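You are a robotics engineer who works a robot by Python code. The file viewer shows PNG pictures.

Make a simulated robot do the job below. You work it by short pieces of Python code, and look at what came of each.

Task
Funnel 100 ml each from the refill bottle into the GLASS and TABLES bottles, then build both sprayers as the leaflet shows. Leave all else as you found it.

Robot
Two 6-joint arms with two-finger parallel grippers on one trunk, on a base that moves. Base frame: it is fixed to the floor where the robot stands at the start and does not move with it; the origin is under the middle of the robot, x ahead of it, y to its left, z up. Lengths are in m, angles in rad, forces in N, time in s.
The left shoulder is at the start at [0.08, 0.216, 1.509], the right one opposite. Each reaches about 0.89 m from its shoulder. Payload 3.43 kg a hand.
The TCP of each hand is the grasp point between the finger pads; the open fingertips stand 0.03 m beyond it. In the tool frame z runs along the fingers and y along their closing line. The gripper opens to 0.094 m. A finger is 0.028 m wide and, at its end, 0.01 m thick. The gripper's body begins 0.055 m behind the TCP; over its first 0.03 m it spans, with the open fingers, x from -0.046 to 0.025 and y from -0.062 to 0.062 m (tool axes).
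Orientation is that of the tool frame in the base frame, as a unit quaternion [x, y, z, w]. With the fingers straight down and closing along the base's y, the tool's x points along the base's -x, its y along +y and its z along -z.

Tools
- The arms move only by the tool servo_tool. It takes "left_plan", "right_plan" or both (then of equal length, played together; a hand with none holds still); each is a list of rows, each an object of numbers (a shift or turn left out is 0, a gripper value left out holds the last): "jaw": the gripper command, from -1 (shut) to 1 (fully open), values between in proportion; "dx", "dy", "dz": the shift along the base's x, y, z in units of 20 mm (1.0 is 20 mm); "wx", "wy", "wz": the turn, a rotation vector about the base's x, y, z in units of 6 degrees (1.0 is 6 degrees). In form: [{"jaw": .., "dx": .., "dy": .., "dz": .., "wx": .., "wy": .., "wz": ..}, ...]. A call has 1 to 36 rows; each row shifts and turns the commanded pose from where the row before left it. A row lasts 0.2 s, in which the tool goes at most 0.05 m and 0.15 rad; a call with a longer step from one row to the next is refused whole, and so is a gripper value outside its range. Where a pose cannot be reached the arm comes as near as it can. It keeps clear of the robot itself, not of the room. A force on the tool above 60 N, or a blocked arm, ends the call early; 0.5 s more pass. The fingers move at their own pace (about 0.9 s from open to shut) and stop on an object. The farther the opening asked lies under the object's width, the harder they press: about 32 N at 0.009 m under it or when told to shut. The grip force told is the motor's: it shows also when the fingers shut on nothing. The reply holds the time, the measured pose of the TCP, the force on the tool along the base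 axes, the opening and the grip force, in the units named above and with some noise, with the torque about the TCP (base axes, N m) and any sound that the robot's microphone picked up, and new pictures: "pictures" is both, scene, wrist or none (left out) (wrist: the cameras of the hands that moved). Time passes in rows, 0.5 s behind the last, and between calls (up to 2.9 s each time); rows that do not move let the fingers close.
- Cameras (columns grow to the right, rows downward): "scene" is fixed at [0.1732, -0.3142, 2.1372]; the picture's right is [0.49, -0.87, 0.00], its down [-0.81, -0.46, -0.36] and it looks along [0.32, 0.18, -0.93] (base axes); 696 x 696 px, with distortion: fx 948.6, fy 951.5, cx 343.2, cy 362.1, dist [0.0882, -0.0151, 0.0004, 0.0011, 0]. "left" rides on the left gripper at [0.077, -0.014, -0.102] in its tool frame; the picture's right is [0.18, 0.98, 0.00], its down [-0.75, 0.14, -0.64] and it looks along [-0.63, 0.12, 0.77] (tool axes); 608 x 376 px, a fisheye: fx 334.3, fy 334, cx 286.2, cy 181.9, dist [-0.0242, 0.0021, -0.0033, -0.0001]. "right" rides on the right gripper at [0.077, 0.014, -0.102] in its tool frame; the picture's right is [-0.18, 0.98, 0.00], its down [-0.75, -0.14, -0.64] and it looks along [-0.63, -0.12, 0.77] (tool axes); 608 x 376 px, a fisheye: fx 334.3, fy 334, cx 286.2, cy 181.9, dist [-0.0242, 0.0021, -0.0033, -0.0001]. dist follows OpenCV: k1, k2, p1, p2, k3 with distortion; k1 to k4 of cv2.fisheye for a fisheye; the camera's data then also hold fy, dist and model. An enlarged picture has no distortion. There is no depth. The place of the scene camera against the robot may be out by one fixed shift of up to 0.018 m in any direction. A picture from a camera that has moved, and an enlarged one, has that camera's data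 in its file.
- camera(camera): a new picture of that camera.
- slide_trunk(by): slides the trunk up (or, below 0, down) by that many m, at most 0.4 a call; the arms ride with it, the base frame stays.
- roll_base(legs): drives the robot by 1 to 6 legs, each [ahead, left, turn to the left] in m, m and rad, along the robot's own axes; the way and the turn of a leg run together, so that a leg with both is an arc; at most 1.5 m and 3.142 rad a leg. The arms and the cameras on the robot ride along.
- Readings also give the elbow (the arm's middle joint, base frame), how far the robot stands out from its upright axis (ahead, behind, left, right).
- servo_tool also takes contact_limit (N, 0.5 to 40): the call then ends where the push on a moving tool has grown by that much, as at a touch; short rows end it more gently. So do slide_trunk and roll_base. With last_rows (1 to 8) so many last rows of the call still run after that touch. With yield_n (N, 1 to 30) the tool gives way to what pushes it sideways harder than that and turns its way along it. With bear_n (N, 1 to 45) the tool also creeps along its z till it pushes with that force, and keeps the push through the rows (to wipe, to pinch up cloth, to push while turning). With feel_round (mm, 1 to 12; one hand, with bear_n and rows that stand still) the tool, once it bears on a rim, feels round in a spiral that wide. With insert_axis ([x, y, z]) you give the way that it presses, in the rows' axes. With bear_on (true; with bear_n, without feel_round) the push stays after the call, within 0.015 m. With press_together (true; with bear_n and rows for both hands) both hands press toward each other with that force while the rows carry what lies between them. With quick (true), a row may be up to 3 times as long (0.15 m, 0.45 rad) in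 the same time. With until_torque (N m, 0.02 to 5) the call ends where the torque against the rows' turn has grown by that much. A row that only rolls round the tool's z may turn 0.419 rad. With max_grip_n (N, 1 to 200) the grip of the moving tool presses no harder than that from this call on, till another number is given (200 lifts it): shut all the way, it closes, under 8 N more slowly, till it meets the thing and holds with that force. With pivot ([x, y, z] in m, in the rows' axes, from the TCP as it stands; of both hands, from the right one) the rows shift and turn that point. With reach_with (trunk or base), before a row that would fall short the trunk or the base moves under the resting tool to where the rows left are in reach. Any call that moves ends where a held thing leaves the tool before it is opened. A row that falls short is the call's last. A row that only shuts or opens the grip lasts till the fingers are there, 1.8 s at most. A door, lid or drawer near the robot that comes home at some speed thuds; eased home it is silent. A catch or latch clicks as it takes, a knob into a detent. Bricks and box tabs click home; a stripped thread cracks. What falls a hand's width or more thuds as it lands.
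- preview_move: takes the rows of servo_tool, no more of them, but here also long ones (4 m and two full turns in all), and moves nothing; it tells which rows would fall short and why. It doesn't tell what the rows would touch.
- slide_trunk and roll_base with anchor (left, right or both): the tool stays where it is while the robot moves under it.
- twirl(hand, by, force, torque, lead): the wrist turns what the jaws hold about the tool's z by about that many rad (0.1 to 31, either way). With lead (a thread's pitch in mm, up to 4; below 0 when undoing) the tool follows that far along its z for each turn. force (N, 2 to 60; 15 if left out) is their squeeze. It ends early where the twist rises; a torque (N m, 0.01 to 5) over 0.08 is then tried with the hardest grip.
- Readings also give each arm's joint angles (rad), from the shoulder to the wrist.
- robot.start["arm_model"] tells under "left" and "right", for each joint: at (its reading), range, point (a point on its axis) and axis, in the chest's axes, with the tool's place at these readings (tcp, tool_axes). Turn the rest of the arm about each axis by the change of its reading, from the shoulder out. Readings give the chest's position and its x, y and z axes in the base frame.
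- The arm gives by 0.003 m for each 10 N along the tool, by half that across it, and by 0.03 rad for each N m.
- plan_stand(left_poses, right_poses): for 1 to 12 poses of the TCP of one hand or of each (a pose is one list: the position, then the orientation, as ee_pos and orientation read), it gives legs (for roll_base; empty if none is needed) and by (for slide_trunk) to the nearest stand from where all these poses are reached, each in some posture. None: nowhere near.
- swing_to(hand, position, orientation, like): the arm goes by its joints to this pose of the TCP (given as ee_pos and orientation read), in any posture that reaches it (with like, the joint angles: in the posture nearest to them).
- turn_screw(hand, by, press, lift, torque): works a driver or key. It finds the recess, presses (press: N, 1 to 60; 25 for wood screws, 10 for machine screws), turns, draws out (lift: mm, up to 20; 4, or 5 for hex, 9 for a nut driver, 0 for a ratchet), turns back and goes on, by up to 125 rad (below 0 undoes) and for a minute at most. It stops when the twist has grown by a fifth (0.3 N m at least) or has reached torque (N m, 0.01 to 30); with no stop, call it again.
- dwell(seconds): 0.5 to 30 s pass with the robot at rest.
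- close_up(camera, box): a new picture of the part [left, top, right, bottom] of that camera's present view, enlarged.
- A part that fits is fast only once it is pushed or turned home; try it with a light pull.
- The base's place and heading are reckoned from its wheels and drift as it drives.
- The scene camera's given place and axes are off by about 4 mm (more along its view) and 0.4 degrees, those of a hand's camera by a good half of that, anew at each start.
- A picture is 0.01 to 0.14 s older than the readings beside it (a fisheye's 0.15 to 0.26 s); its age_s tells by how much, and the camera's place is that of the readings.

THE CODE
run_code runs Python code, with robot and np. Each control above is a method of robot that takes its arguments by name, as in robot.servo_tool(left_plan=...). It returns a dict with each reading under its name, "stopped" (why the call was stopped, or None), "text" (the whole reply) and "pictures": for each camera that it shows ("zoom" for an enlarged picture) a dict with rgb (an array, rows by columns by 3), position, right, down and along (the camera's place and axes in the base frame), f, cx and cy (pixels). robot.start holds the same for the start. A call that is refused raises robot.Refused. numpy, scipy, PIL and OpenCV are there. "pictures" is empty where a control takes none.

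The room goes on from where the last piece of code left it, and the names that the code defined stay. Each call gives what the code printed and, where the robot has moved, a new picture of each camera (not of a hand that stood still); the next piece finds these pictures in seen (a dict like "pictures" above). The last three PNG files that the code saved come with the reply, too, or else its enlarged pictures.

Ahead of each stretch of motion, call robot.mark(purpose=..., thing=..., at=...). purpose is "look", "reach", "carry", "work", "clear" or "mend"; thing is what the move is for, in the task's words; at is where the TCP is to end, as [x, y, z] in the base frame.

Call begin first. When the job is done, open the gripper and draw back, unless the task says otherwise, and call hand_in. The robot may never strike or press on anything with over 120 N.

Request:
begin()

```text
The code runs in /workdir/runs/start0.
time: 0.0
left_ee_pos: [0.5264, -0.0741, 1.0856]
left_orientation: [0.0, 1.0, 0.0, 0.0]
left_force: [0.6, -0.2, -0.3]
left_wrist_torque: [0.0, 0.0, -0.03]
left_width: 0.094
left_gripper_force: 0.1
left_joint angles: [-0.576, 0.55, 0.0, 1.365, 0.0, -1.916, 0.576]
left_elbow: [0.2665, 0.093, 1.2205]
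right_ee_pos: [0.3294, -0.4012, 1.0306]
right_orientation: [0.001, 1.0, 0.0, 0.001]
right_force: [0.3, 0.6, 0.5]
right_wrist_torque: [0.0, -0.02, 0.02]
right_width: 0.0943
right_gripper_force: 0.0
right_joint angles: [0.641, -0.091, 0.0, 2.068, 0.002, -1.974, -0.639]
right_elbow: [0.0823, -0.2204, 1.1452]
trunk travel left (down, up): [-0.84, 0.0]
robot x, y, heading: [0.0001, -0.0007, 0.001]
stands out: [0.579, 0.332, 0.312, 0.463]
chest position: [-0.0004, 0.0004, 1.5087]
chest axes: [[1.0, 0.0, -0.0002], [0.0, 1.0, 0.0001], [0.0002, -0.0001, 1.0]]
at 0 s; pictures: scene, right, left
```

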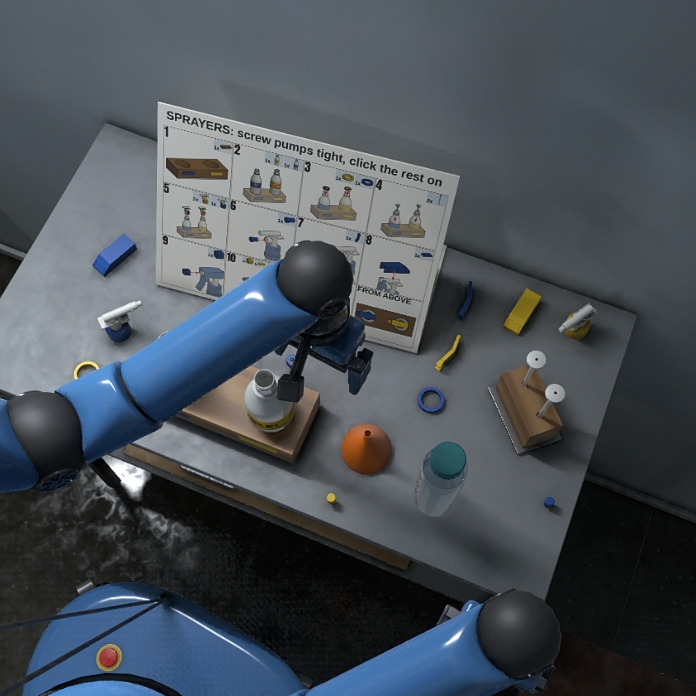

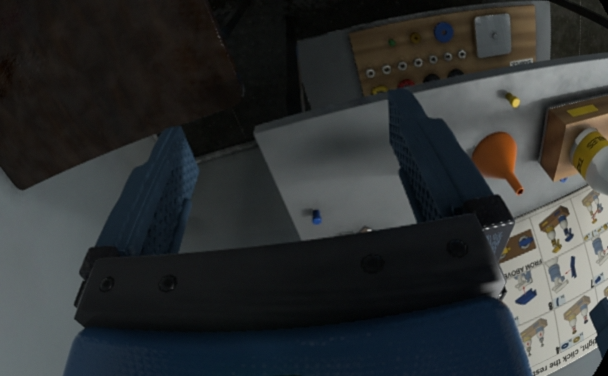

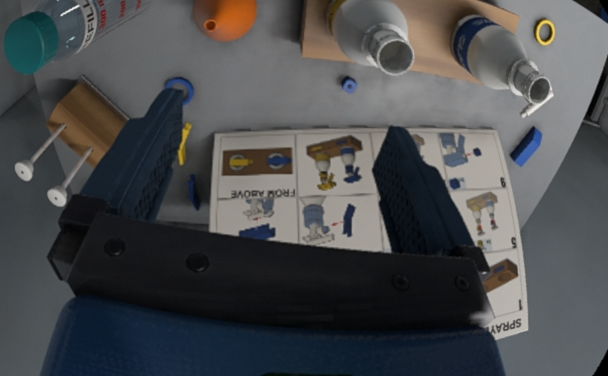

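```python
import numpy as np, cv2, json
from PIL import Image
print(robot.start.keys())
print(robot.start['arm_model'])
print({k:{kk:vv for kk,vv in v.items() if kk!='rgb'} for k,v in robot.start['pictures'].items()})
r=robot.close_up(camera='scene',box=[150,95,310,255])
r=robot.close_up(camera='scene',box=[300,130,470,300])
r=robot.close_up(camera='scene',box=[150,200,310,360])
```

```text
dict_keys(['stopped', 'text', 'time', 'left_ee_pos', 'left_orientation', 'left_force', 'left_wrist_torque', 'left_width', 'left_gripper_force', 'left_joint angles', 'left_elbow', 'right_ee_pos', 'right_orientation', 'right_force', 'right_wrist_torque', 'right_width', 'right_gripper_force', 'right_joint angles', 'right_elbow', 'trunk travel left (down, up)', 'robot x, y, heading', 'stands out', 'chest position', 'chest axes', 'pictures', 'arm_model'])
{'left': {'at': [-0.57666, 0.55013, 0.0, 1.36555, 0.0, -1.91567, 0.57666], 'range': [[-1.8675, 1.8675], [-1.15192, 2.16421], [0.0, 0.0], [0.03491, 2.56563], [-2.86234, 2.86234], [-2.00713, 2.00713], [-3.00197, 3.00197]], 'point': [[0.0797, 0.2158, 0.1021], [0.0797, 0.2158, 0.0002], [0.1274, 0.1848, -0.0925], [0.2651, 0.0952, -0.2894], [0.3557, 0.0363, -0.2898], [0.5261, -0.0745, -0.2168], [0.5261, -0.0745, -0.2868]], 'axis': [[-0.0002, 0.0001, 1.0], [-0.5452, -0.8383, 0.0], [0.0, 0.0, 0.0], [-0.5452, -0.8383, 0.0], [-0.7889, 0.513, -0.3383], [-0.5452, -0.8383, -0.0001], [-0.0002, 0.0, 1.0]], 'slides': [False, False, False, False, False, False, False], 'tcp': [0.5261, -0.0745, -0.4218], 'tool_axes': [[-1.0, -0.0001, -0.0002], [-0.0001, 1.0, 0.0], [0.0002, 0.0, -1.0]]}, 'right': {'at': [0.64088, -0.09146, 0.0, 2.06769, 0.0014, -1.97484, -0.63879], 'range': [[-1.8675, 1.8675], [-1.15192, 2.16421], [0.0, 0.0], [0.03491, 2.56563], [-2.86234,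 2.86234], [-2.00713, 2.00713], [-3.00197, 3.00197]], 'point': [[0.0797, -0.2155, 0.1021], [0.0797, -0.2155, 0.0002], [0.0718, -0.2096, -0.108], [0.0828, -0.2178, -0.3641], [0.1693, -0.2823, -0.358], [0.3284, -0.401, -0.2728], [0.3285, -0.401, -0.3428]], 'axis': [[0.0002, -0.0001, -1.0], [-0.598, -0.8015, 0.0], [0.0, 0.0, 0.0], [-0.598, -0.8015, 0.0], [0.7365, -0.5495, 0.3945], [-0.5975, -0.8019, -0.0014], [0.002, 0.0002, -1.0]], 'slides': [False, False, False, False, False, False, False], 'tcp': [0.3288, -0.4009, -0.4778], 'tool_axes': [[-1.0, 0.0017, -0.002], [0.0017, 1.0, 0.0002], [0.002, 0.0002, -1.0]]}}
{'scene': {'position': array([ 0.1732, -0.3142,  2.1372]), 'right': array([ 0.4883, -0.8727,  0.    ]), 'down': array([-0.8131, -0.455 , -0.3631]), 'along': array([ 0.3169,  0.1773, -0.9317]), 'f': 948.6, 'cx': 343.2, 'cy': 362.1, 'fy': 951.5, 'dist': array([ 0.0882, -0.0151,  0.0004,  0.0011,  0.    ]), 'model': 'radial', 'age_s': 0.031}, 'right': {'position': array([ 0.2509, -0.3856,  1.1335]), 'right': array([0.1868, 0.9824, 0.0014]), 'down': array([ 0.752 , -0.1439,  0.6433]), 'along': array([ 0.6321, -0.1192, -0.7656]), 'f': 334.3, 'cx': 286.2, 'cy': 181.9, 'fy': 334.0, 'dist': array([-0.0242,  0.0021, -0.0033, -0.0001]), 'model': 'fisheye', 'age_s': 0.227}, 'left': {'position': array([ 0.4501, -0.0876,  1.1868]), 'right': array([-1.846e-01,  9.828e-01, -3.000e-04]), 'down': array([0.7534, 0.1417, 0.6422]), 'along': array([ 0.6312,  0.1183, -0.7666]), 'f': 334.3, 'cx': 286.2, 'cy': 181.9, 'fy': 334.0, 'dist': array([-0.0242,  0.0021, -0.0033, -0.0001]), 'model': 'fisheye', 'age_s': 0.226}}
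at 0 s; pictures: 002_zoom.png, 003_zoom.png, 004_zoom.png
```

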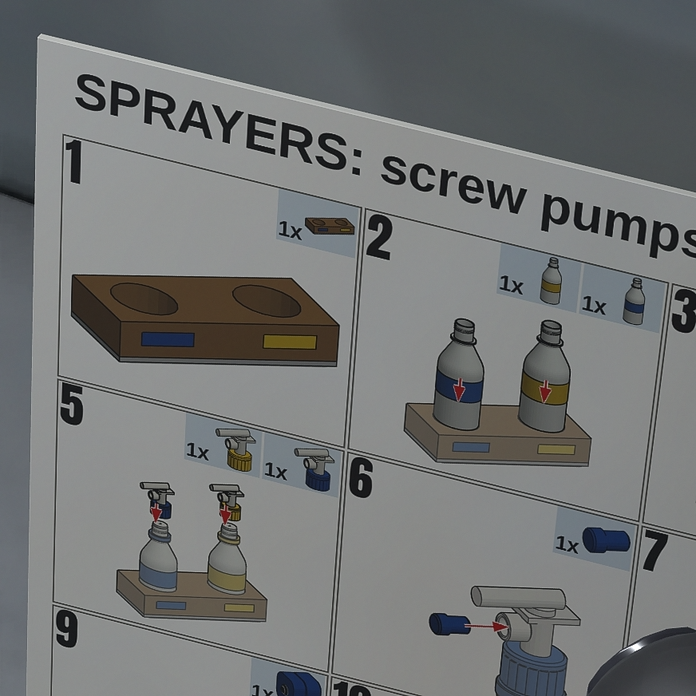

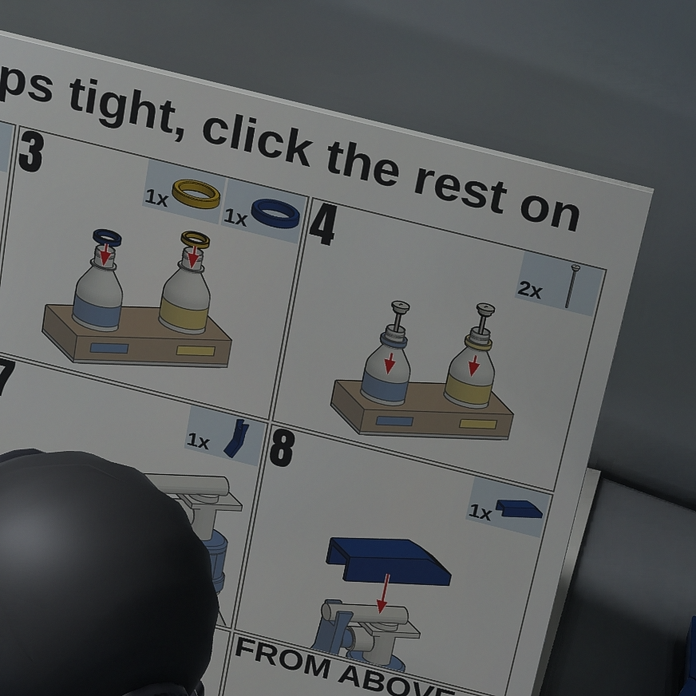

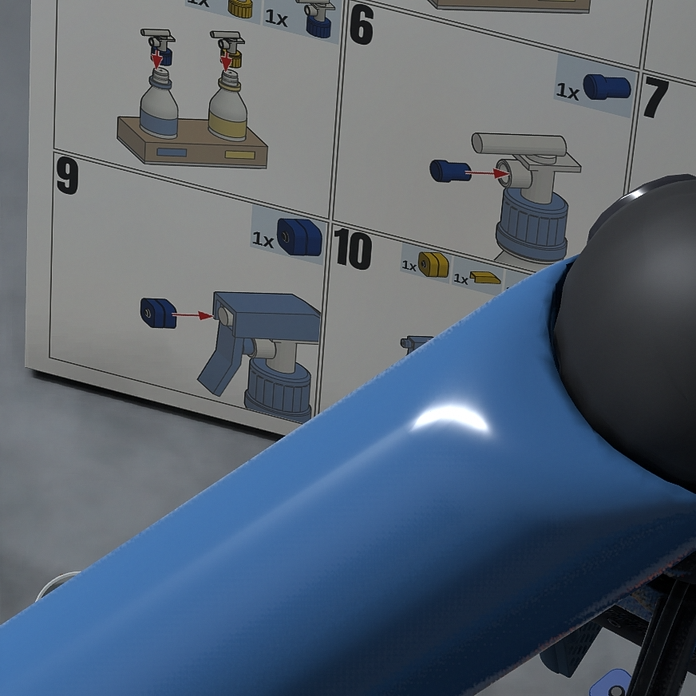

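```python
r=robot.close_up(camera='left',box=[205,120,390,260])
r=robot.close_up(camera='left',box=[370,110,545,300])
r=robot.close_up(camera='right',box=[480,170,608,376])
```

```text
at 0 s; pictures: 005_zoom.png, 006_zoom.png, 007_zoom.png
```

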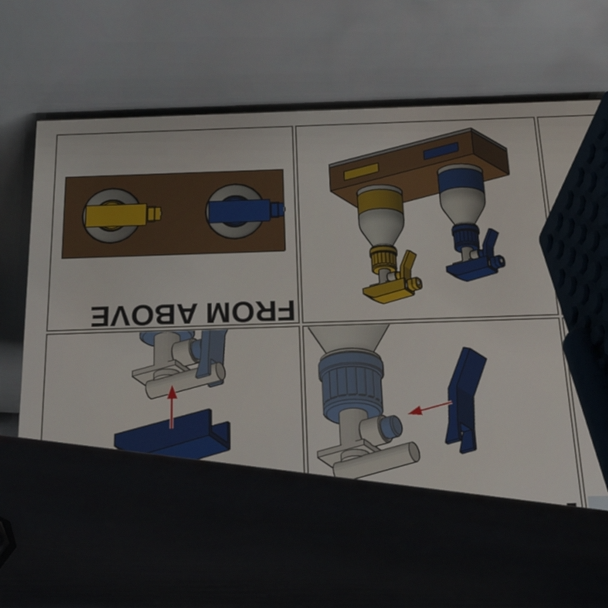

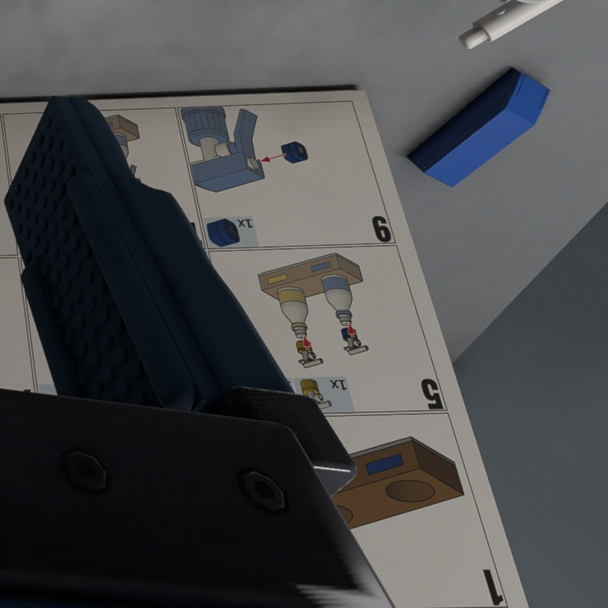

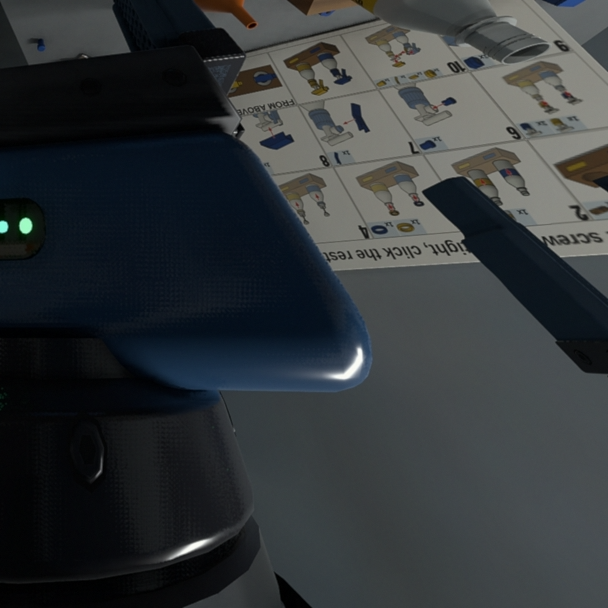

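```python
r=robot.close_up(camera='scene',box=[420,260,620,460])
r=robot.close_up(camera='scene',box=[310,380,490,560])
r=robot.close_up(camera='scene',box=[50,220,230,400])
```

```text
at 0 s; pictures: 008_zoom.png, 009_zoom.png, 010_zoom.png
```

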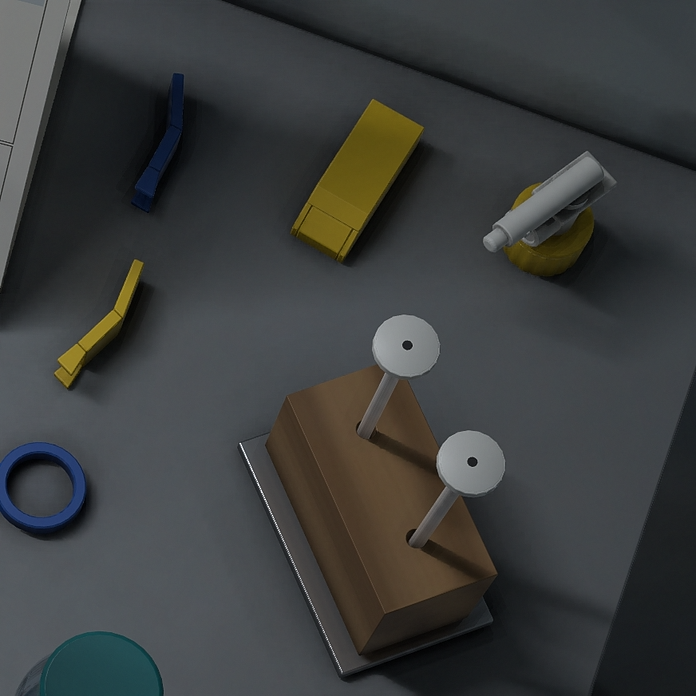

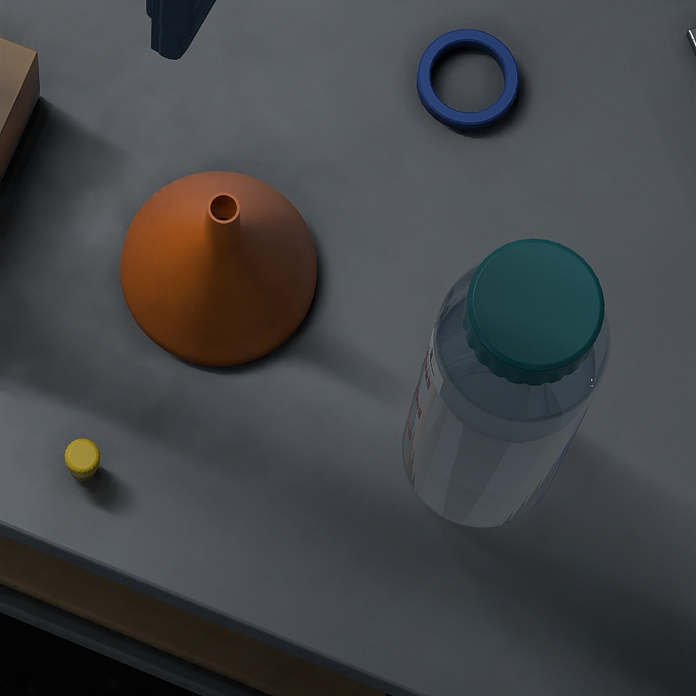

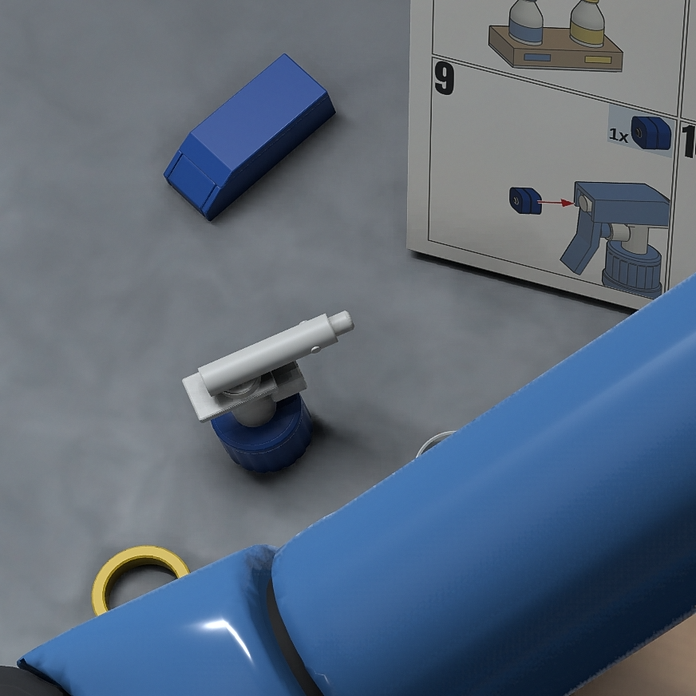

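```python
r=robot.close_up(camera='left',box=[0,0,160,100])
r=robot.close_up(camera='left',box=[300,0,570,130])
r=robot.close_up(camera='right',box=[440,70,608,240])
```

```text
at 0 s; pictures: 011_zoom.png, 012_zoom.png, 013_zoom.png
```

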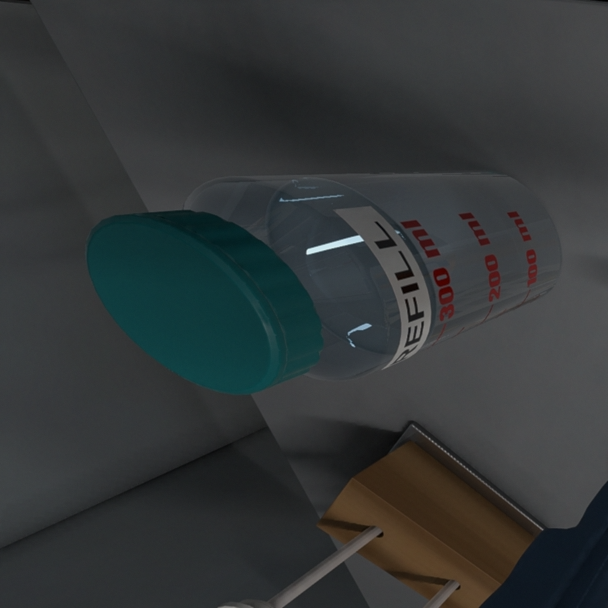

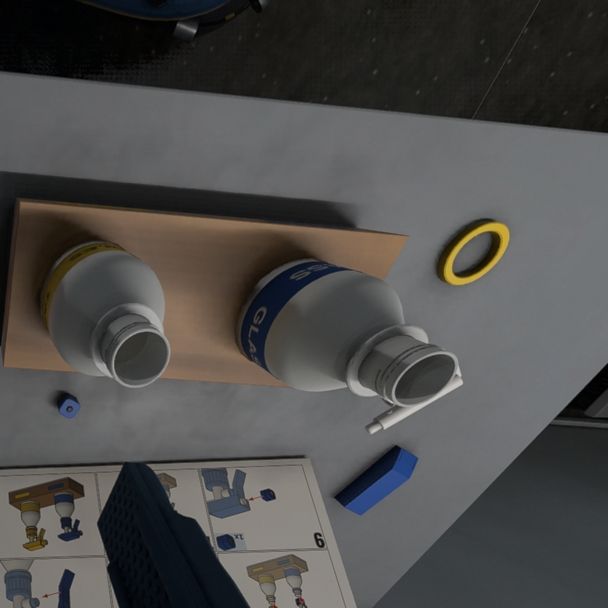

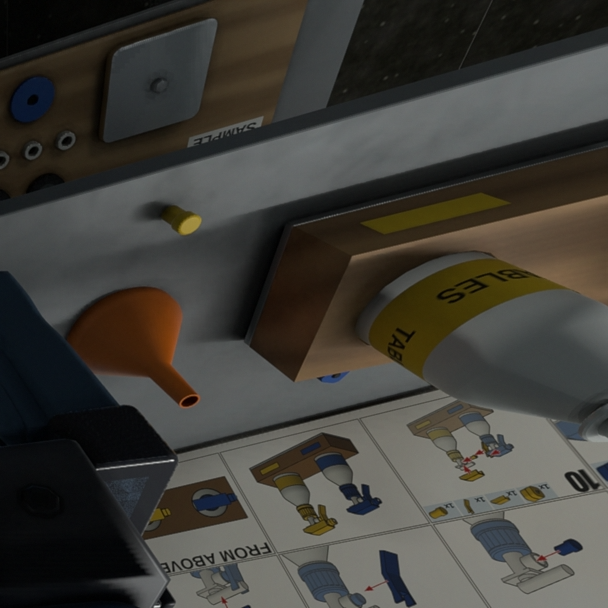

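```python
r=robot.close_up(camera='scene',box=[210,330,330,470])
r=robot.close_up(camera='scene',box=[220,185,336,301])
r=robot.close_up(camera='scene',box=[320,225,436,341])
```

```text
at 0 s; pictures: 014_zoom.png, 015_zoom.png, 016_zoom.png
```

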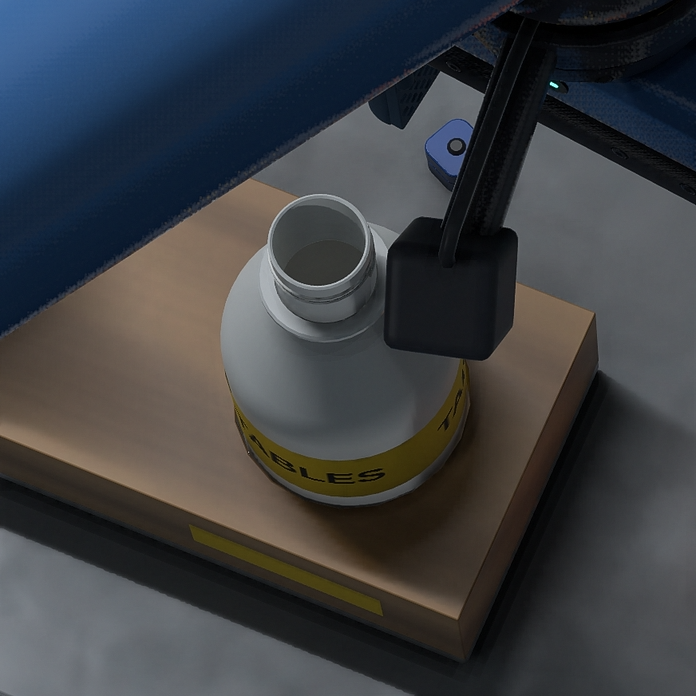

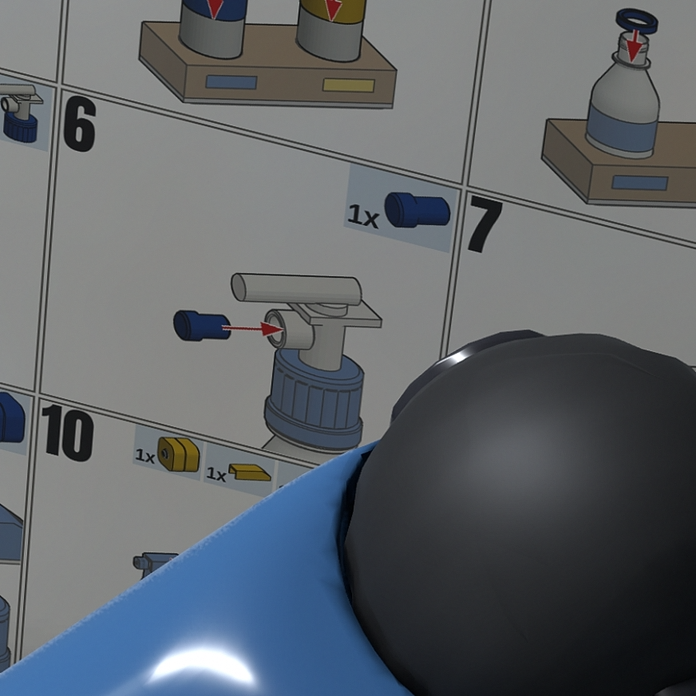

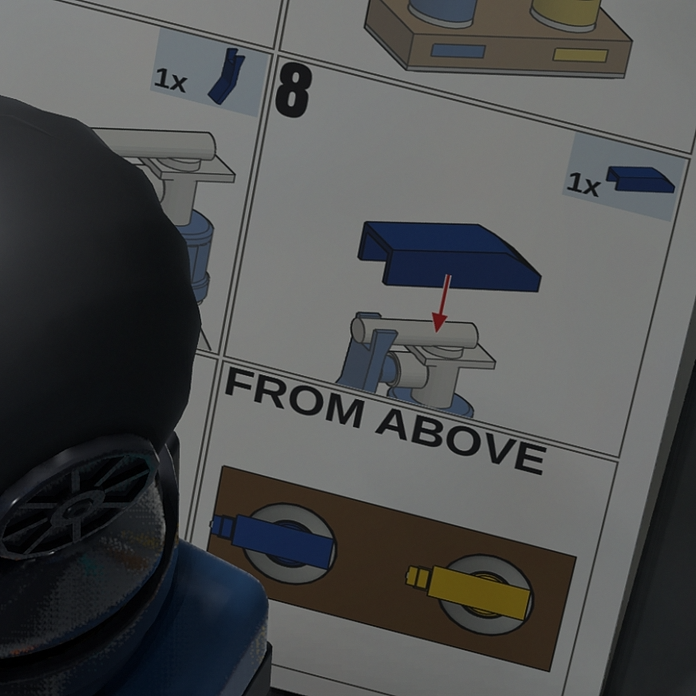

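```python
lib = r'''
import numpy as np, cv2
from PIL import Image, ImageDraw
from scipy.spatial.transform import Rotation as Rot
from scipy.optimize import least_squares
np.set_printoptions(precision=4,suppress=True,linewidth=160)
def camR(c):
    M=np.array([c['right'],c['down'],c['along']],float)
    U,S,Vt=np.linalg.svd(M); return U@Vt
def camK(c):
    return np.array([[c['f'],0,c['cx']],[0,c.get('fy',c['f']),c['cy']],[0,0,1.]])
def proj(c,P):
    P=np.atleast_2d(np.array(P,float)); X=(P-np.array(c['position']))@camR(c).T
    m=c.get('model'); d=c.get('dist')
    fx=c['f']; fy=c.get('fy',fx)
    if m=='fisheye':
        r=np.hypot(X[:,0],X[:,1]); th=np.arctan2(r,X[:,2])
        td=th*(1+d[0]*th**2+d[1]*th**4+d[2]*th**6+d[3]*th**8)
        s=td/np.maximum(r,1e-12); x=X[:,0]*s; y=X[:,1]*s
    else:
        x=X[:,0]/X[:,2]; y=X[:,1]/X[:,2]
        if d is not None and m=='radial':
            r2=x*x+y*y; k=1+d[0]*r2+d[1]*r2**2+d[4]*r2**3
            x,y=x*k+2*d[2]*x*y+d[3]*(r2+2*x*x), y*k+d[2]*(r2+2*y*y)+2*d[3]*x*y
    return np.stack([fx*x+c['cx'],fy*y+c['cy']],1)
def ray(c,uv):
    uv=np.array(uv,float); m=c.get('model'); d=c.get('dist')
    fx=c['f']; fy=c.get('fy',fx)
    x=(uv[0]-c['cx'])/fx; y=(uv[1]-c['cy'])/fy
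    if m=='fisheye':
        td=np.hypot(x,y); th=td
        for i in range(20):
            th=td/(1+d[0]*th**2+d[1]*th**4+d[2]*th**6+d[3]*th**8)
        v=np.array([x/max(td,1e-12)*np.sin(th),y/max(td,1e-12)*np.sin(th),np.cos(th)])
    elif m=='radial':
        p=cv2.undistortPoints(uv.reshape(1,1,2),camK(c),np.array(d,float)).ravel(); v=np.array([p[0],p[1],1.])
    else: v=np.array([x,y,1.])
    v=camR(c).T@v
    return np.array(c['position'],float), v/np.linalg.norm(v)
def onz(c,uv,z):
    o,v=ray(c,uv); return o+v*(z-o[2])/v[2]
def onplane(c,uv,p,n):
    o,v=ray(c,uv); n=np.array(n,float); return o+v*((np.array(p)-o)@n)/(v@n)
def tri(*obs):
    A=np.zeros((3,3)); b=np.zeros(3); rs=[]
    for c,uv in obs:
        o,v=ray(c,uv); M=np.eye(3)-np.outer(v,v); w=1.0
        A+=M*w; b+=M@o*w; rs.append((o,M))
    p=np.linalg.solve(A,b)
    return p,[round(float(np.linalg.norm(M@(p-o))*1000),1) for o,M in rs]
def save(img,name,gain=1.0,gamma=1.0):
    a=np.asarray(img).astype(float)/255
    a=np.clip(a*gain,0,1)**gamma
    Image.fromarray((a*255).astype(np.uint8)).save(name)
'''
open('lib.py','w').write(lib); exec(lib)
S0=robot.start['pictures']['scene']; L0=robot.start['pictures']['left']; R0=robot.start['pictures']['right']
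Z={}
def zoom(cam,box,key=None):
    r=robot.close_up(camera=cam,box=[int(b) for b in box]); z=r['pictures']['zoom']
    if key: Z[key]=z
    return z
z=zoom('scene',[310,380,490,560],'s1'); print({k:v for k,v in z.items() if k!='rgb'})
print('funnel tip',tri((S0,(367.8,433.7)),(L0,(209.5,25)),(R0,(520,191))))
print('blue ring',tri((S0,(431,399.5)),(L0,(179,91))))
print('yel piston',tri((S0,(331,498)),(R0,(516,103))))
print('blue piston',tri((S0,(549.5,501.5)),(R0,(317,219))))
print('tables mouth',tri((S0,(265,378.5)),(L0,(396,56))))
print('tube1',tri((S0,(536.5,359)),(L0,(57,196))))
print('tube2',tri((S0,(555.5,393)),(L0,(24,171))))
print('blue nozzle',tri((S0,(291.5,359.5)),(L0,(350,86))))
print('cap',tri((S0,(448.5,458.5)),(L0,(26,44))))
```

```text
{'position': array([ 0.1732, -0.3142,  2.1372]), 'right': array([ 0.4883, -0.8727,  0.    ]), 'down': array([-0.8131, -0.455 , -0.3631]), 'along': array([ 0.3169,  0.1773, -0.9317]), 'f': 3675.7, 'cx': 128.5, 'cy': -67.3, 'age_s': 0.031}
funnel tip (array([ 0.5258, -0.1489,  0.8835]), [7.9, 5.3, 3.8])
blue ring (array([ 0.6506, -0.1998,  0.7782]), [3.2, 3.2])
yel piston (array([ 0.4286, -0.1501,  0.8391]), [1.8, 1.8])
blue piston (array([ 0.5782, -0.4113,  0.8247]), [6.1, 6.1])
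tables mouth (array([ 0.4809, -0.0332,  1.0487]), [2.9, 2.9])
tube1 (array([ 0.7097, -0.3101,  0.9519]), [3.6, 3.6])
tube2 (array([ 0.6788, -0.3523,  0.9518]), [3.9, 3.9])
blue nozzle (array([ 0.5526, -0.0164,  0.9243]), [3.6, 3.6])
cap (array([ 0.5177, -0.2729,  0.9859]), [1.2, 1.2])
at 0 s; pictures: 017_zoom.png
```

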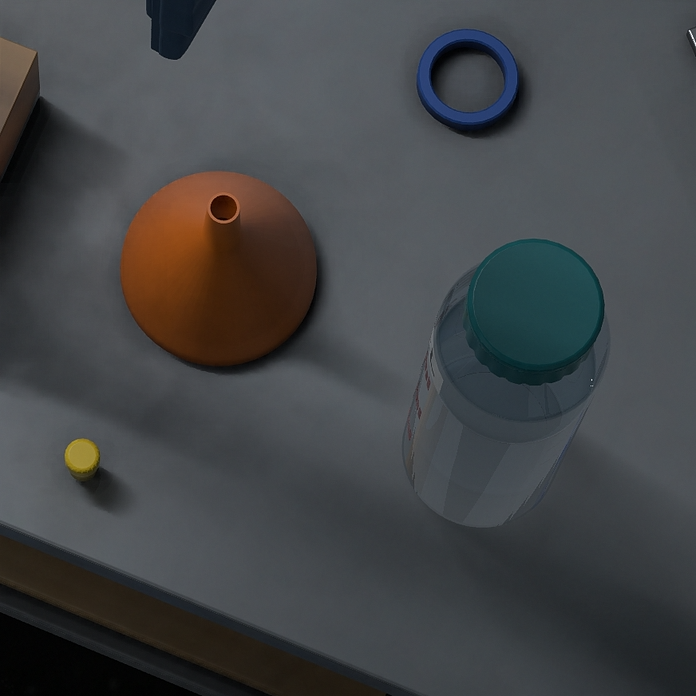

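```python
def zs(cam,cx,cy,half,key=None,gamma=0.6,name=None):
    z=zoom(cam,[cx-half,cy-half,cx+half,cy+half],key)
    save(z['rgb'],name or f'{key}.png',gamma=gamma); return z
zs('scene',120,320,40,'s_bpump'); zs('scene',577,322,40,'s_ypump'); zs('scene',456,330,58,'s_trig')
```

```text
at 0 s; pictures: s_bpump.png, s_ypump.png, s_trig.png
```

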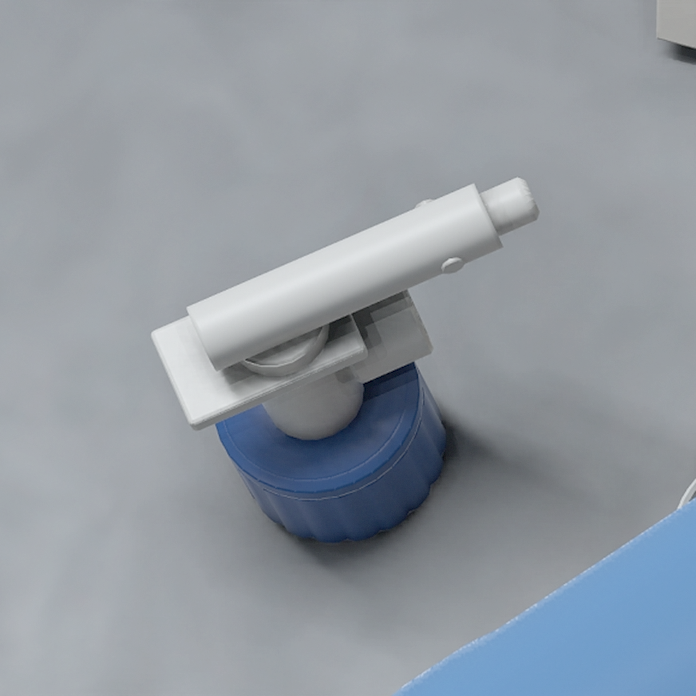

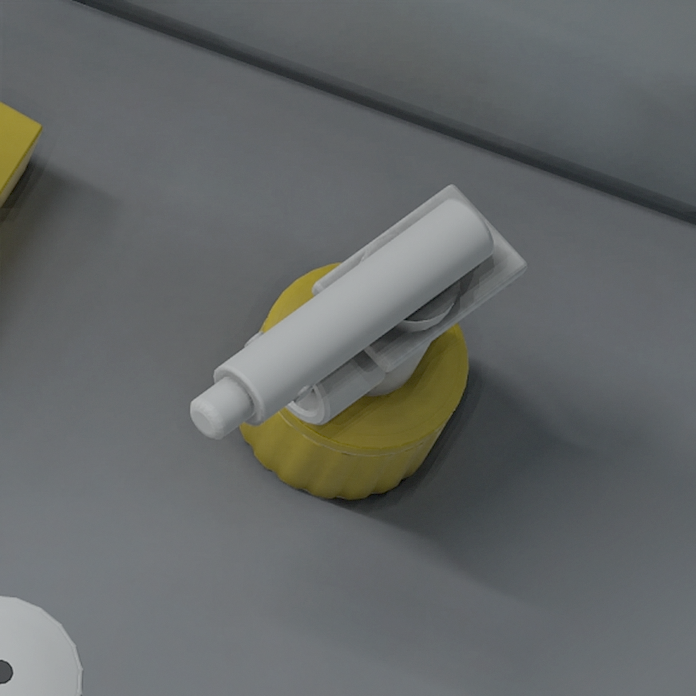

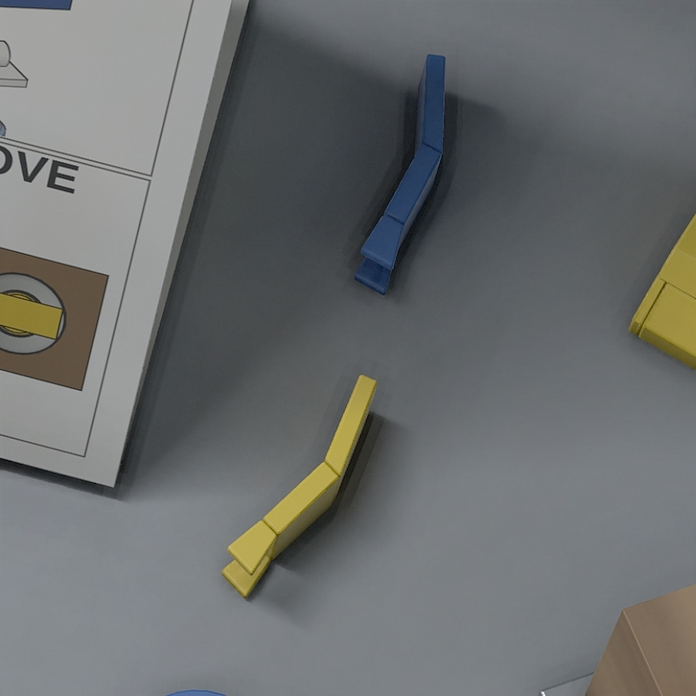

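```python
z=zoom('left',[290,135,375,245],'l7'); save(np.rot90(z['rgb'],2),'l7.png',gamma=0.55)
z=zoom('scene',[165,245,245,305],'s9'); save(z['rgb'],'s9.png',gamma=0.7)
z=zoom('right',[540,170,608,240],'r10'); save(np.rot90(z['rgb'],2),'r10.png',gamma=0.55)
```

```text
at 0 s; pictures: l7.png, s9.png, r10.png
```

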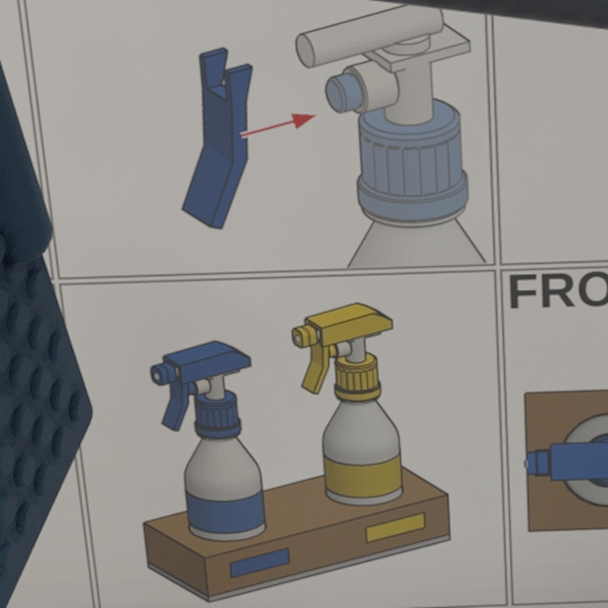

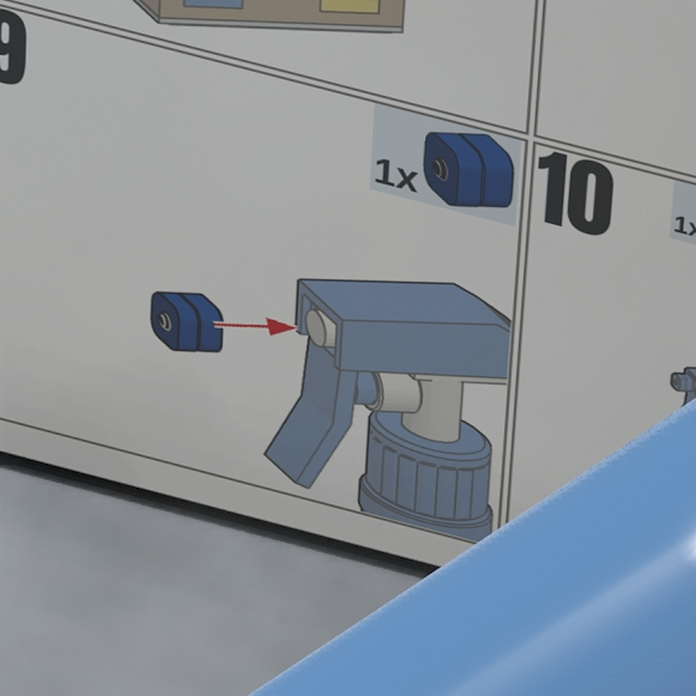

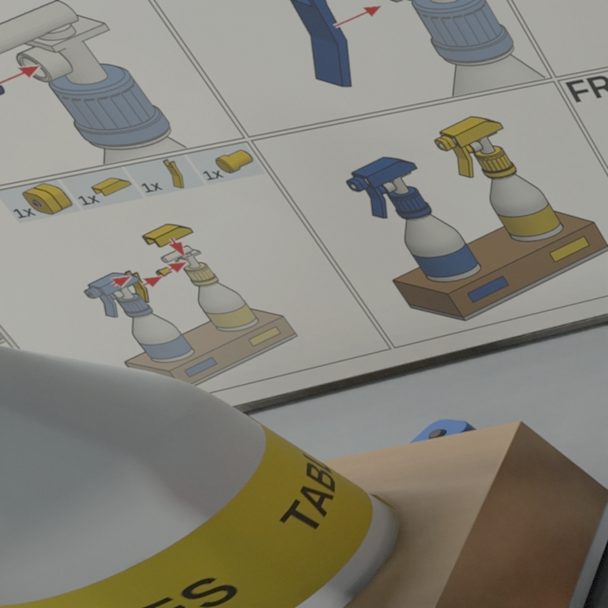

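```python
z=zoom('left',[130,0,330,200],'lA'); save(z['rgb'],'lA.png',gamma=0.6)
z=zoom('right',[450,70,608,228],'rA'); save(z['rgb'],'rA.png',gamma=0.6)
z=zoom('scene',[270,320,460,510],'sA'); save(z['rgb'],'sA.png',gamma=0.6)
```

```text
at 0 s; pictures: lA.png, rA.png, sA.png
```

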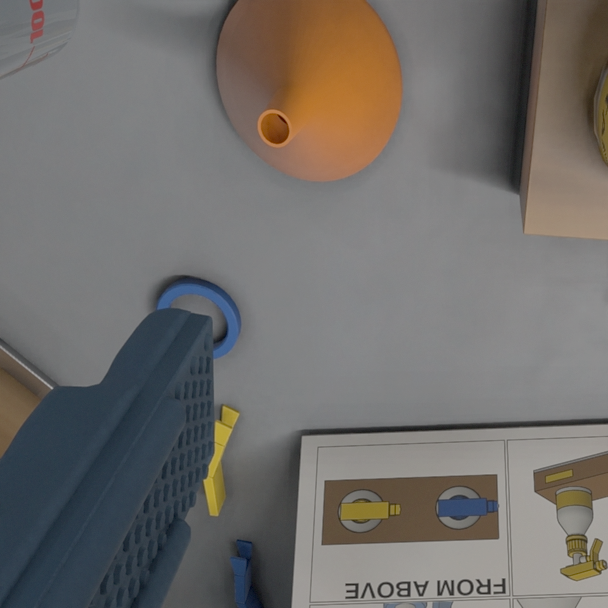

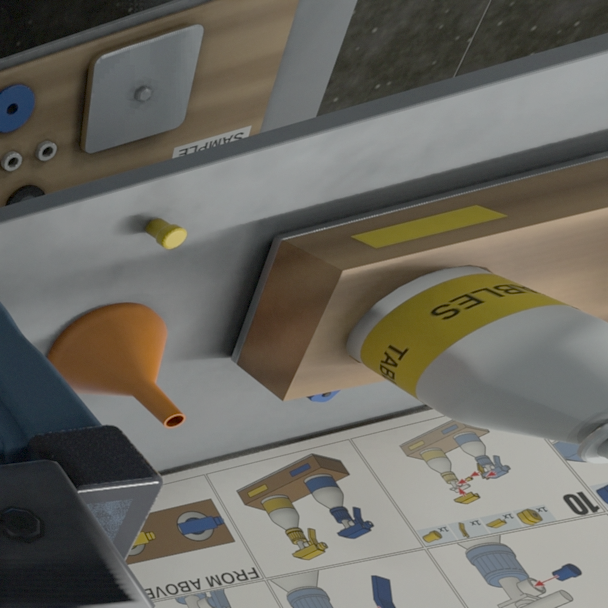

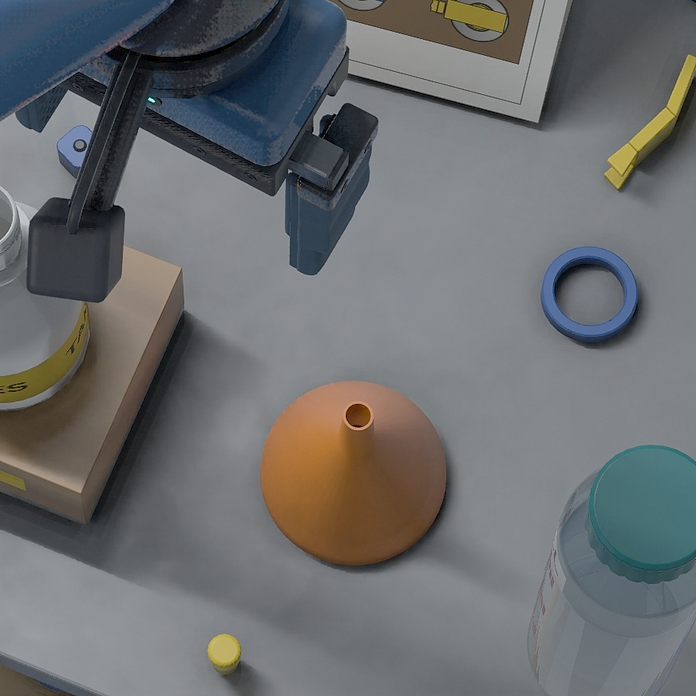

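```python
z=zoom('left',[0,60,160,220],'lB'); save(z['rgb'],'lB.png',gamma=0.6)
z=zoom('right',[240,110,390,260],'rB'); save(z['rgb'],'rB.png',gamma=0.6)
z=zoom('scene',[400,345,660,605],'sB'); save(z['rgb'],'sB.png',gamma=0.6)
```

```text
at 0 s; pictures: lB.png, rB.png, sB.png
```

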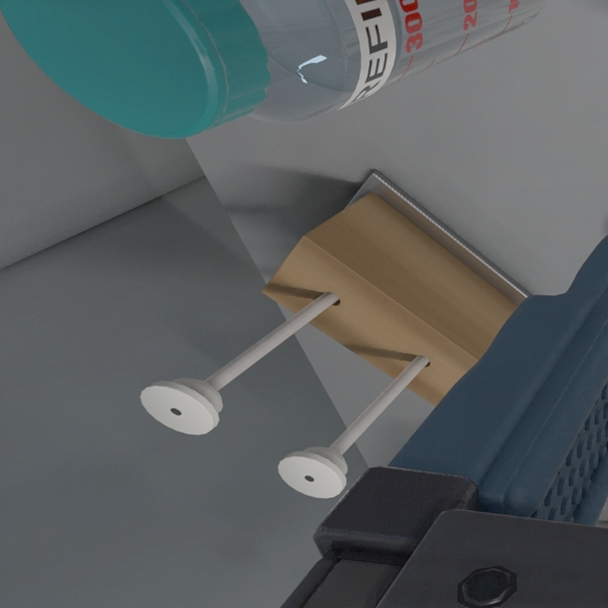

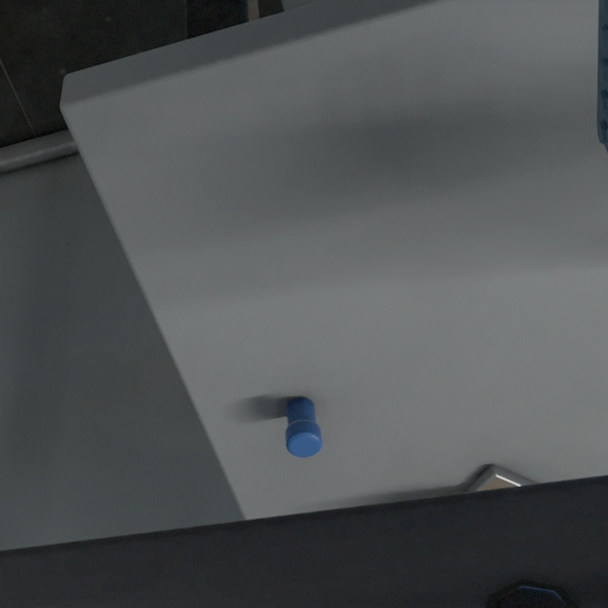

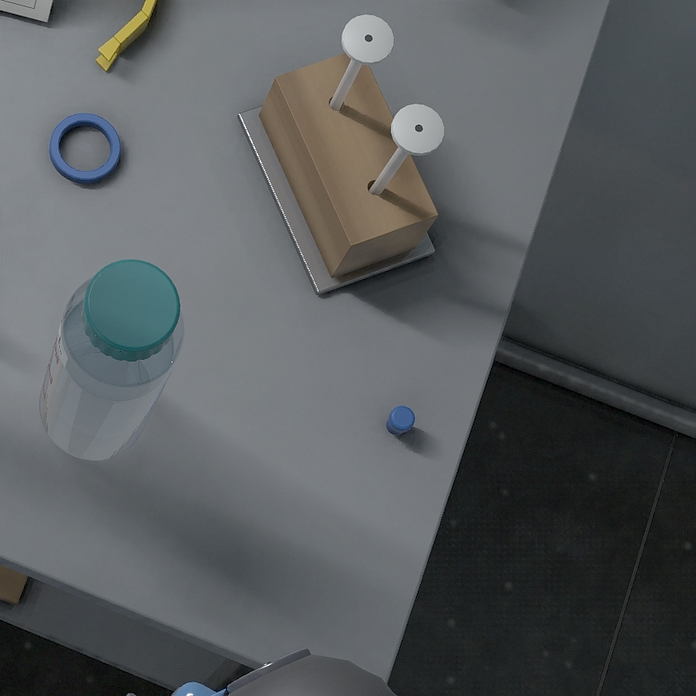

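```python
z=zoom('left',[420,0,600,180],'lC'); save(z['rgb'],'lC.png',gamma=0.6)
z=zoom('scene',[50,220,230,400],'sC'); save(z['rgb'],'sC.png',gamma=0.7)
z=zoom('left',[310,0,440,110],'lD'); save(z['rgb'],'lD.png',gamma=0.7)
```

```text
at 0 s; pictures: lC.png, sC.png, lD.png
```

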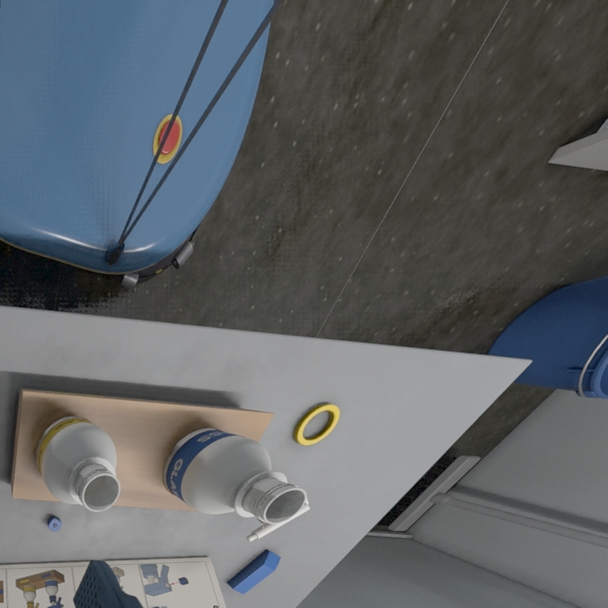

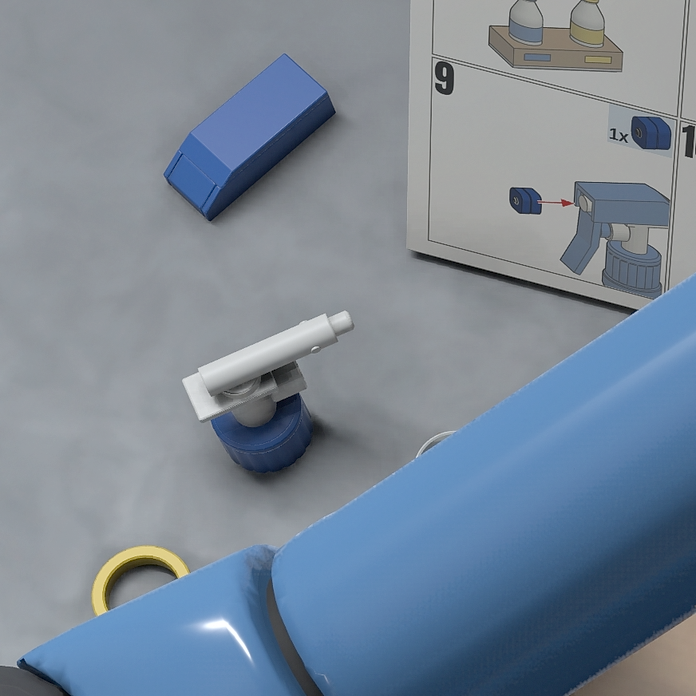

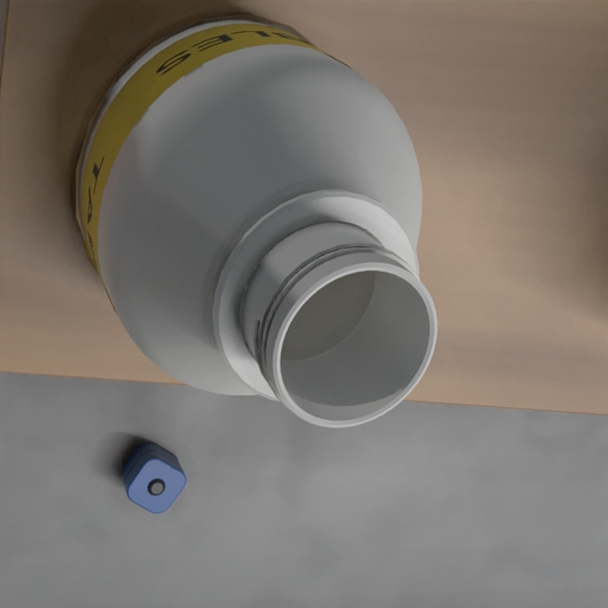

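```python
zoom('scene',[210,330,330,470],'sD')
obs={
'funnel_tip':[('lA',(274.5,128)),('rA',(175,420.5)),('sA',(358.5,415.5))],
'stand_br_top':[('lA',(524,233)),('rA',(283,400)),('sA',(181,267))],
'stand_fr_top':[('rA',(342,269)),('sA',(81,493)),('lC',(22,389))],
'stand_fr_bot':[('rA',(274,236)),('sA',(86,522))],
'leaf_br':[('lA',(301.5,435)),('sA',(538.5,122))],
'leaf_bl':[('lC',(210,557)),('sC',(407,249))],
'ypiston':[('rA',(175,237.5)),('sA',(224,650))],
'bpiston':[('rB',(304,444)),('sB',(402,417.5))],
'tube1':[('lB',(309,478.5)),('sB',(368.5,38))],
'tube2':[('lB',(176,411.5)),('sB',(418.5,128))],
'holder_c':[('lB',(374,172)),('sB',(319,293)),('rB',(494,467))],
'bnoz':[('lD',(156,487.5)),('sA',(79.5,145)),('rA',(320,392))],
'tmouth':[('lD',(355,346)),('sD',(319.5,243))],
'bring':[('lA',(199,319)),('sA',(590,292))],
'bshroud':[('lC',(267,549.5)),('sC',(189,133))],
'ytrig_tip':[('lA',(214,515)),('sA',(693,56))],
}
del obs['ytrig_tip'],obs['bshroud']
def adj(c,dp,dr):
    c2=dict(c); R=Rot.from_rotvec(dr).as_matrix()
    c2['position']=np.array(c['position'])+dp
    for k in('right','down','along'): c2[k]=R@np.array(c[k])
    return c2
names=list(obs); P0=np.array([tri(*[(Z[k],uv) for k,uv in obs[n]])[0] for n in names])
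def res(x):
    cs={'s':x[0:6],'l':x[6:12],'r':x[12:18]}; P=x[18:].reshape(-1,3); out=[]
    for i,n in enumerate(names):
        for k,uv in obs[n]:
            c=adj(Z[k],cs[k[0]][:3],cs[k[0]][3:]); out+=list((proj(c,P[i])[0]-uv)/1.5)
    out+=list(x[0:3]/0.01)+list(x[3:6]/0.005)+list(x[6:9]/0.002)+list(x[9:12]/0.003)+list(x[12:15]/0.002)+list(x[15:18]/0.003)
    return np.array(out)
sol=least_squares(res,np.r_[np.zeros(18),P0.ravel()],loss='soft_l1')
x=sol.x; print(x[:18].reshape(3,6)); 
r_=res(x); i=0
for j,n in enumerate(names):
    m=len(obs[n])*2; print(n,x[18:].reshape(-1,3)[j],np.round(r_[i:i+m]*1.5,1)); i+=m
```

```text
[[ 0.0024  0.0112  0.0027  0.0007 -0.0001 -0.0015]
 [-0.0012  0.0001  0.0012 -0.0004 -0.0002  0.0015]
 [ 0.001  -0.0004 -0.0014  0.0001  0.0006 -0.0016]]
funnel_tip [ 0.5287 -0.144   0.8815] [-0.5 -0.1 -0.2 -0.4 -0.6 -0.6]
stand_br_top [ 0.5564 -0.0505  0.8515] [ 0.2 -0.1 -0.3  0.6 -0.1  0.1]
stand_fr_top [ 0.4579 -0.0625  0.8507] [-0.1  0.8 -0.2  1.   0.7  1. ]
stand_fr_bot [ 0.4596 -0.061   0.802 ] [-0.   0.1 -0.   0. ]
leaf_br [ 0.6969 -0.1393  0.8059] [0.2 0.3 0.1 0.3]
leaf_bl [0.6012 0.2689 0.8051] [ 0.1 -0.3  0.  -0.1]
ypiston [ 0.4377 -0.1365  0.8206] [ 0.1 -0.2  0.2 -0.1]
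bpiston [ 0.5827 -0.4063  0.8238] [ 0.5 -0.1  0.7  0.3]
tube1 [ 0.7041 -0.3009  0.9653] [-0.1 -0.2 -0.  -0.3]
tube2 [ 0.6732 -0.342   0.9652] [-0.  -0.2  0.  -0.2]
holder_c [ 0.6288 -0.3392  0.8051] [-0.4  0.3 -1.  -0.5 -0.4 -0.2]
bnoz [0.5943 0.0195 0.8126] [ 0.2 -0.6  0.9 -0.9  0.3 -0.3]
tmouth [ 0.5002 -0.0036  0.9799] [-0. -0.  0. -0.]
bring [ 0.6416 -0.1917  0.8041] [ 0.2  0.9 -0.1  0.8]
at 0 s; pictures: 033_zoom.png
```

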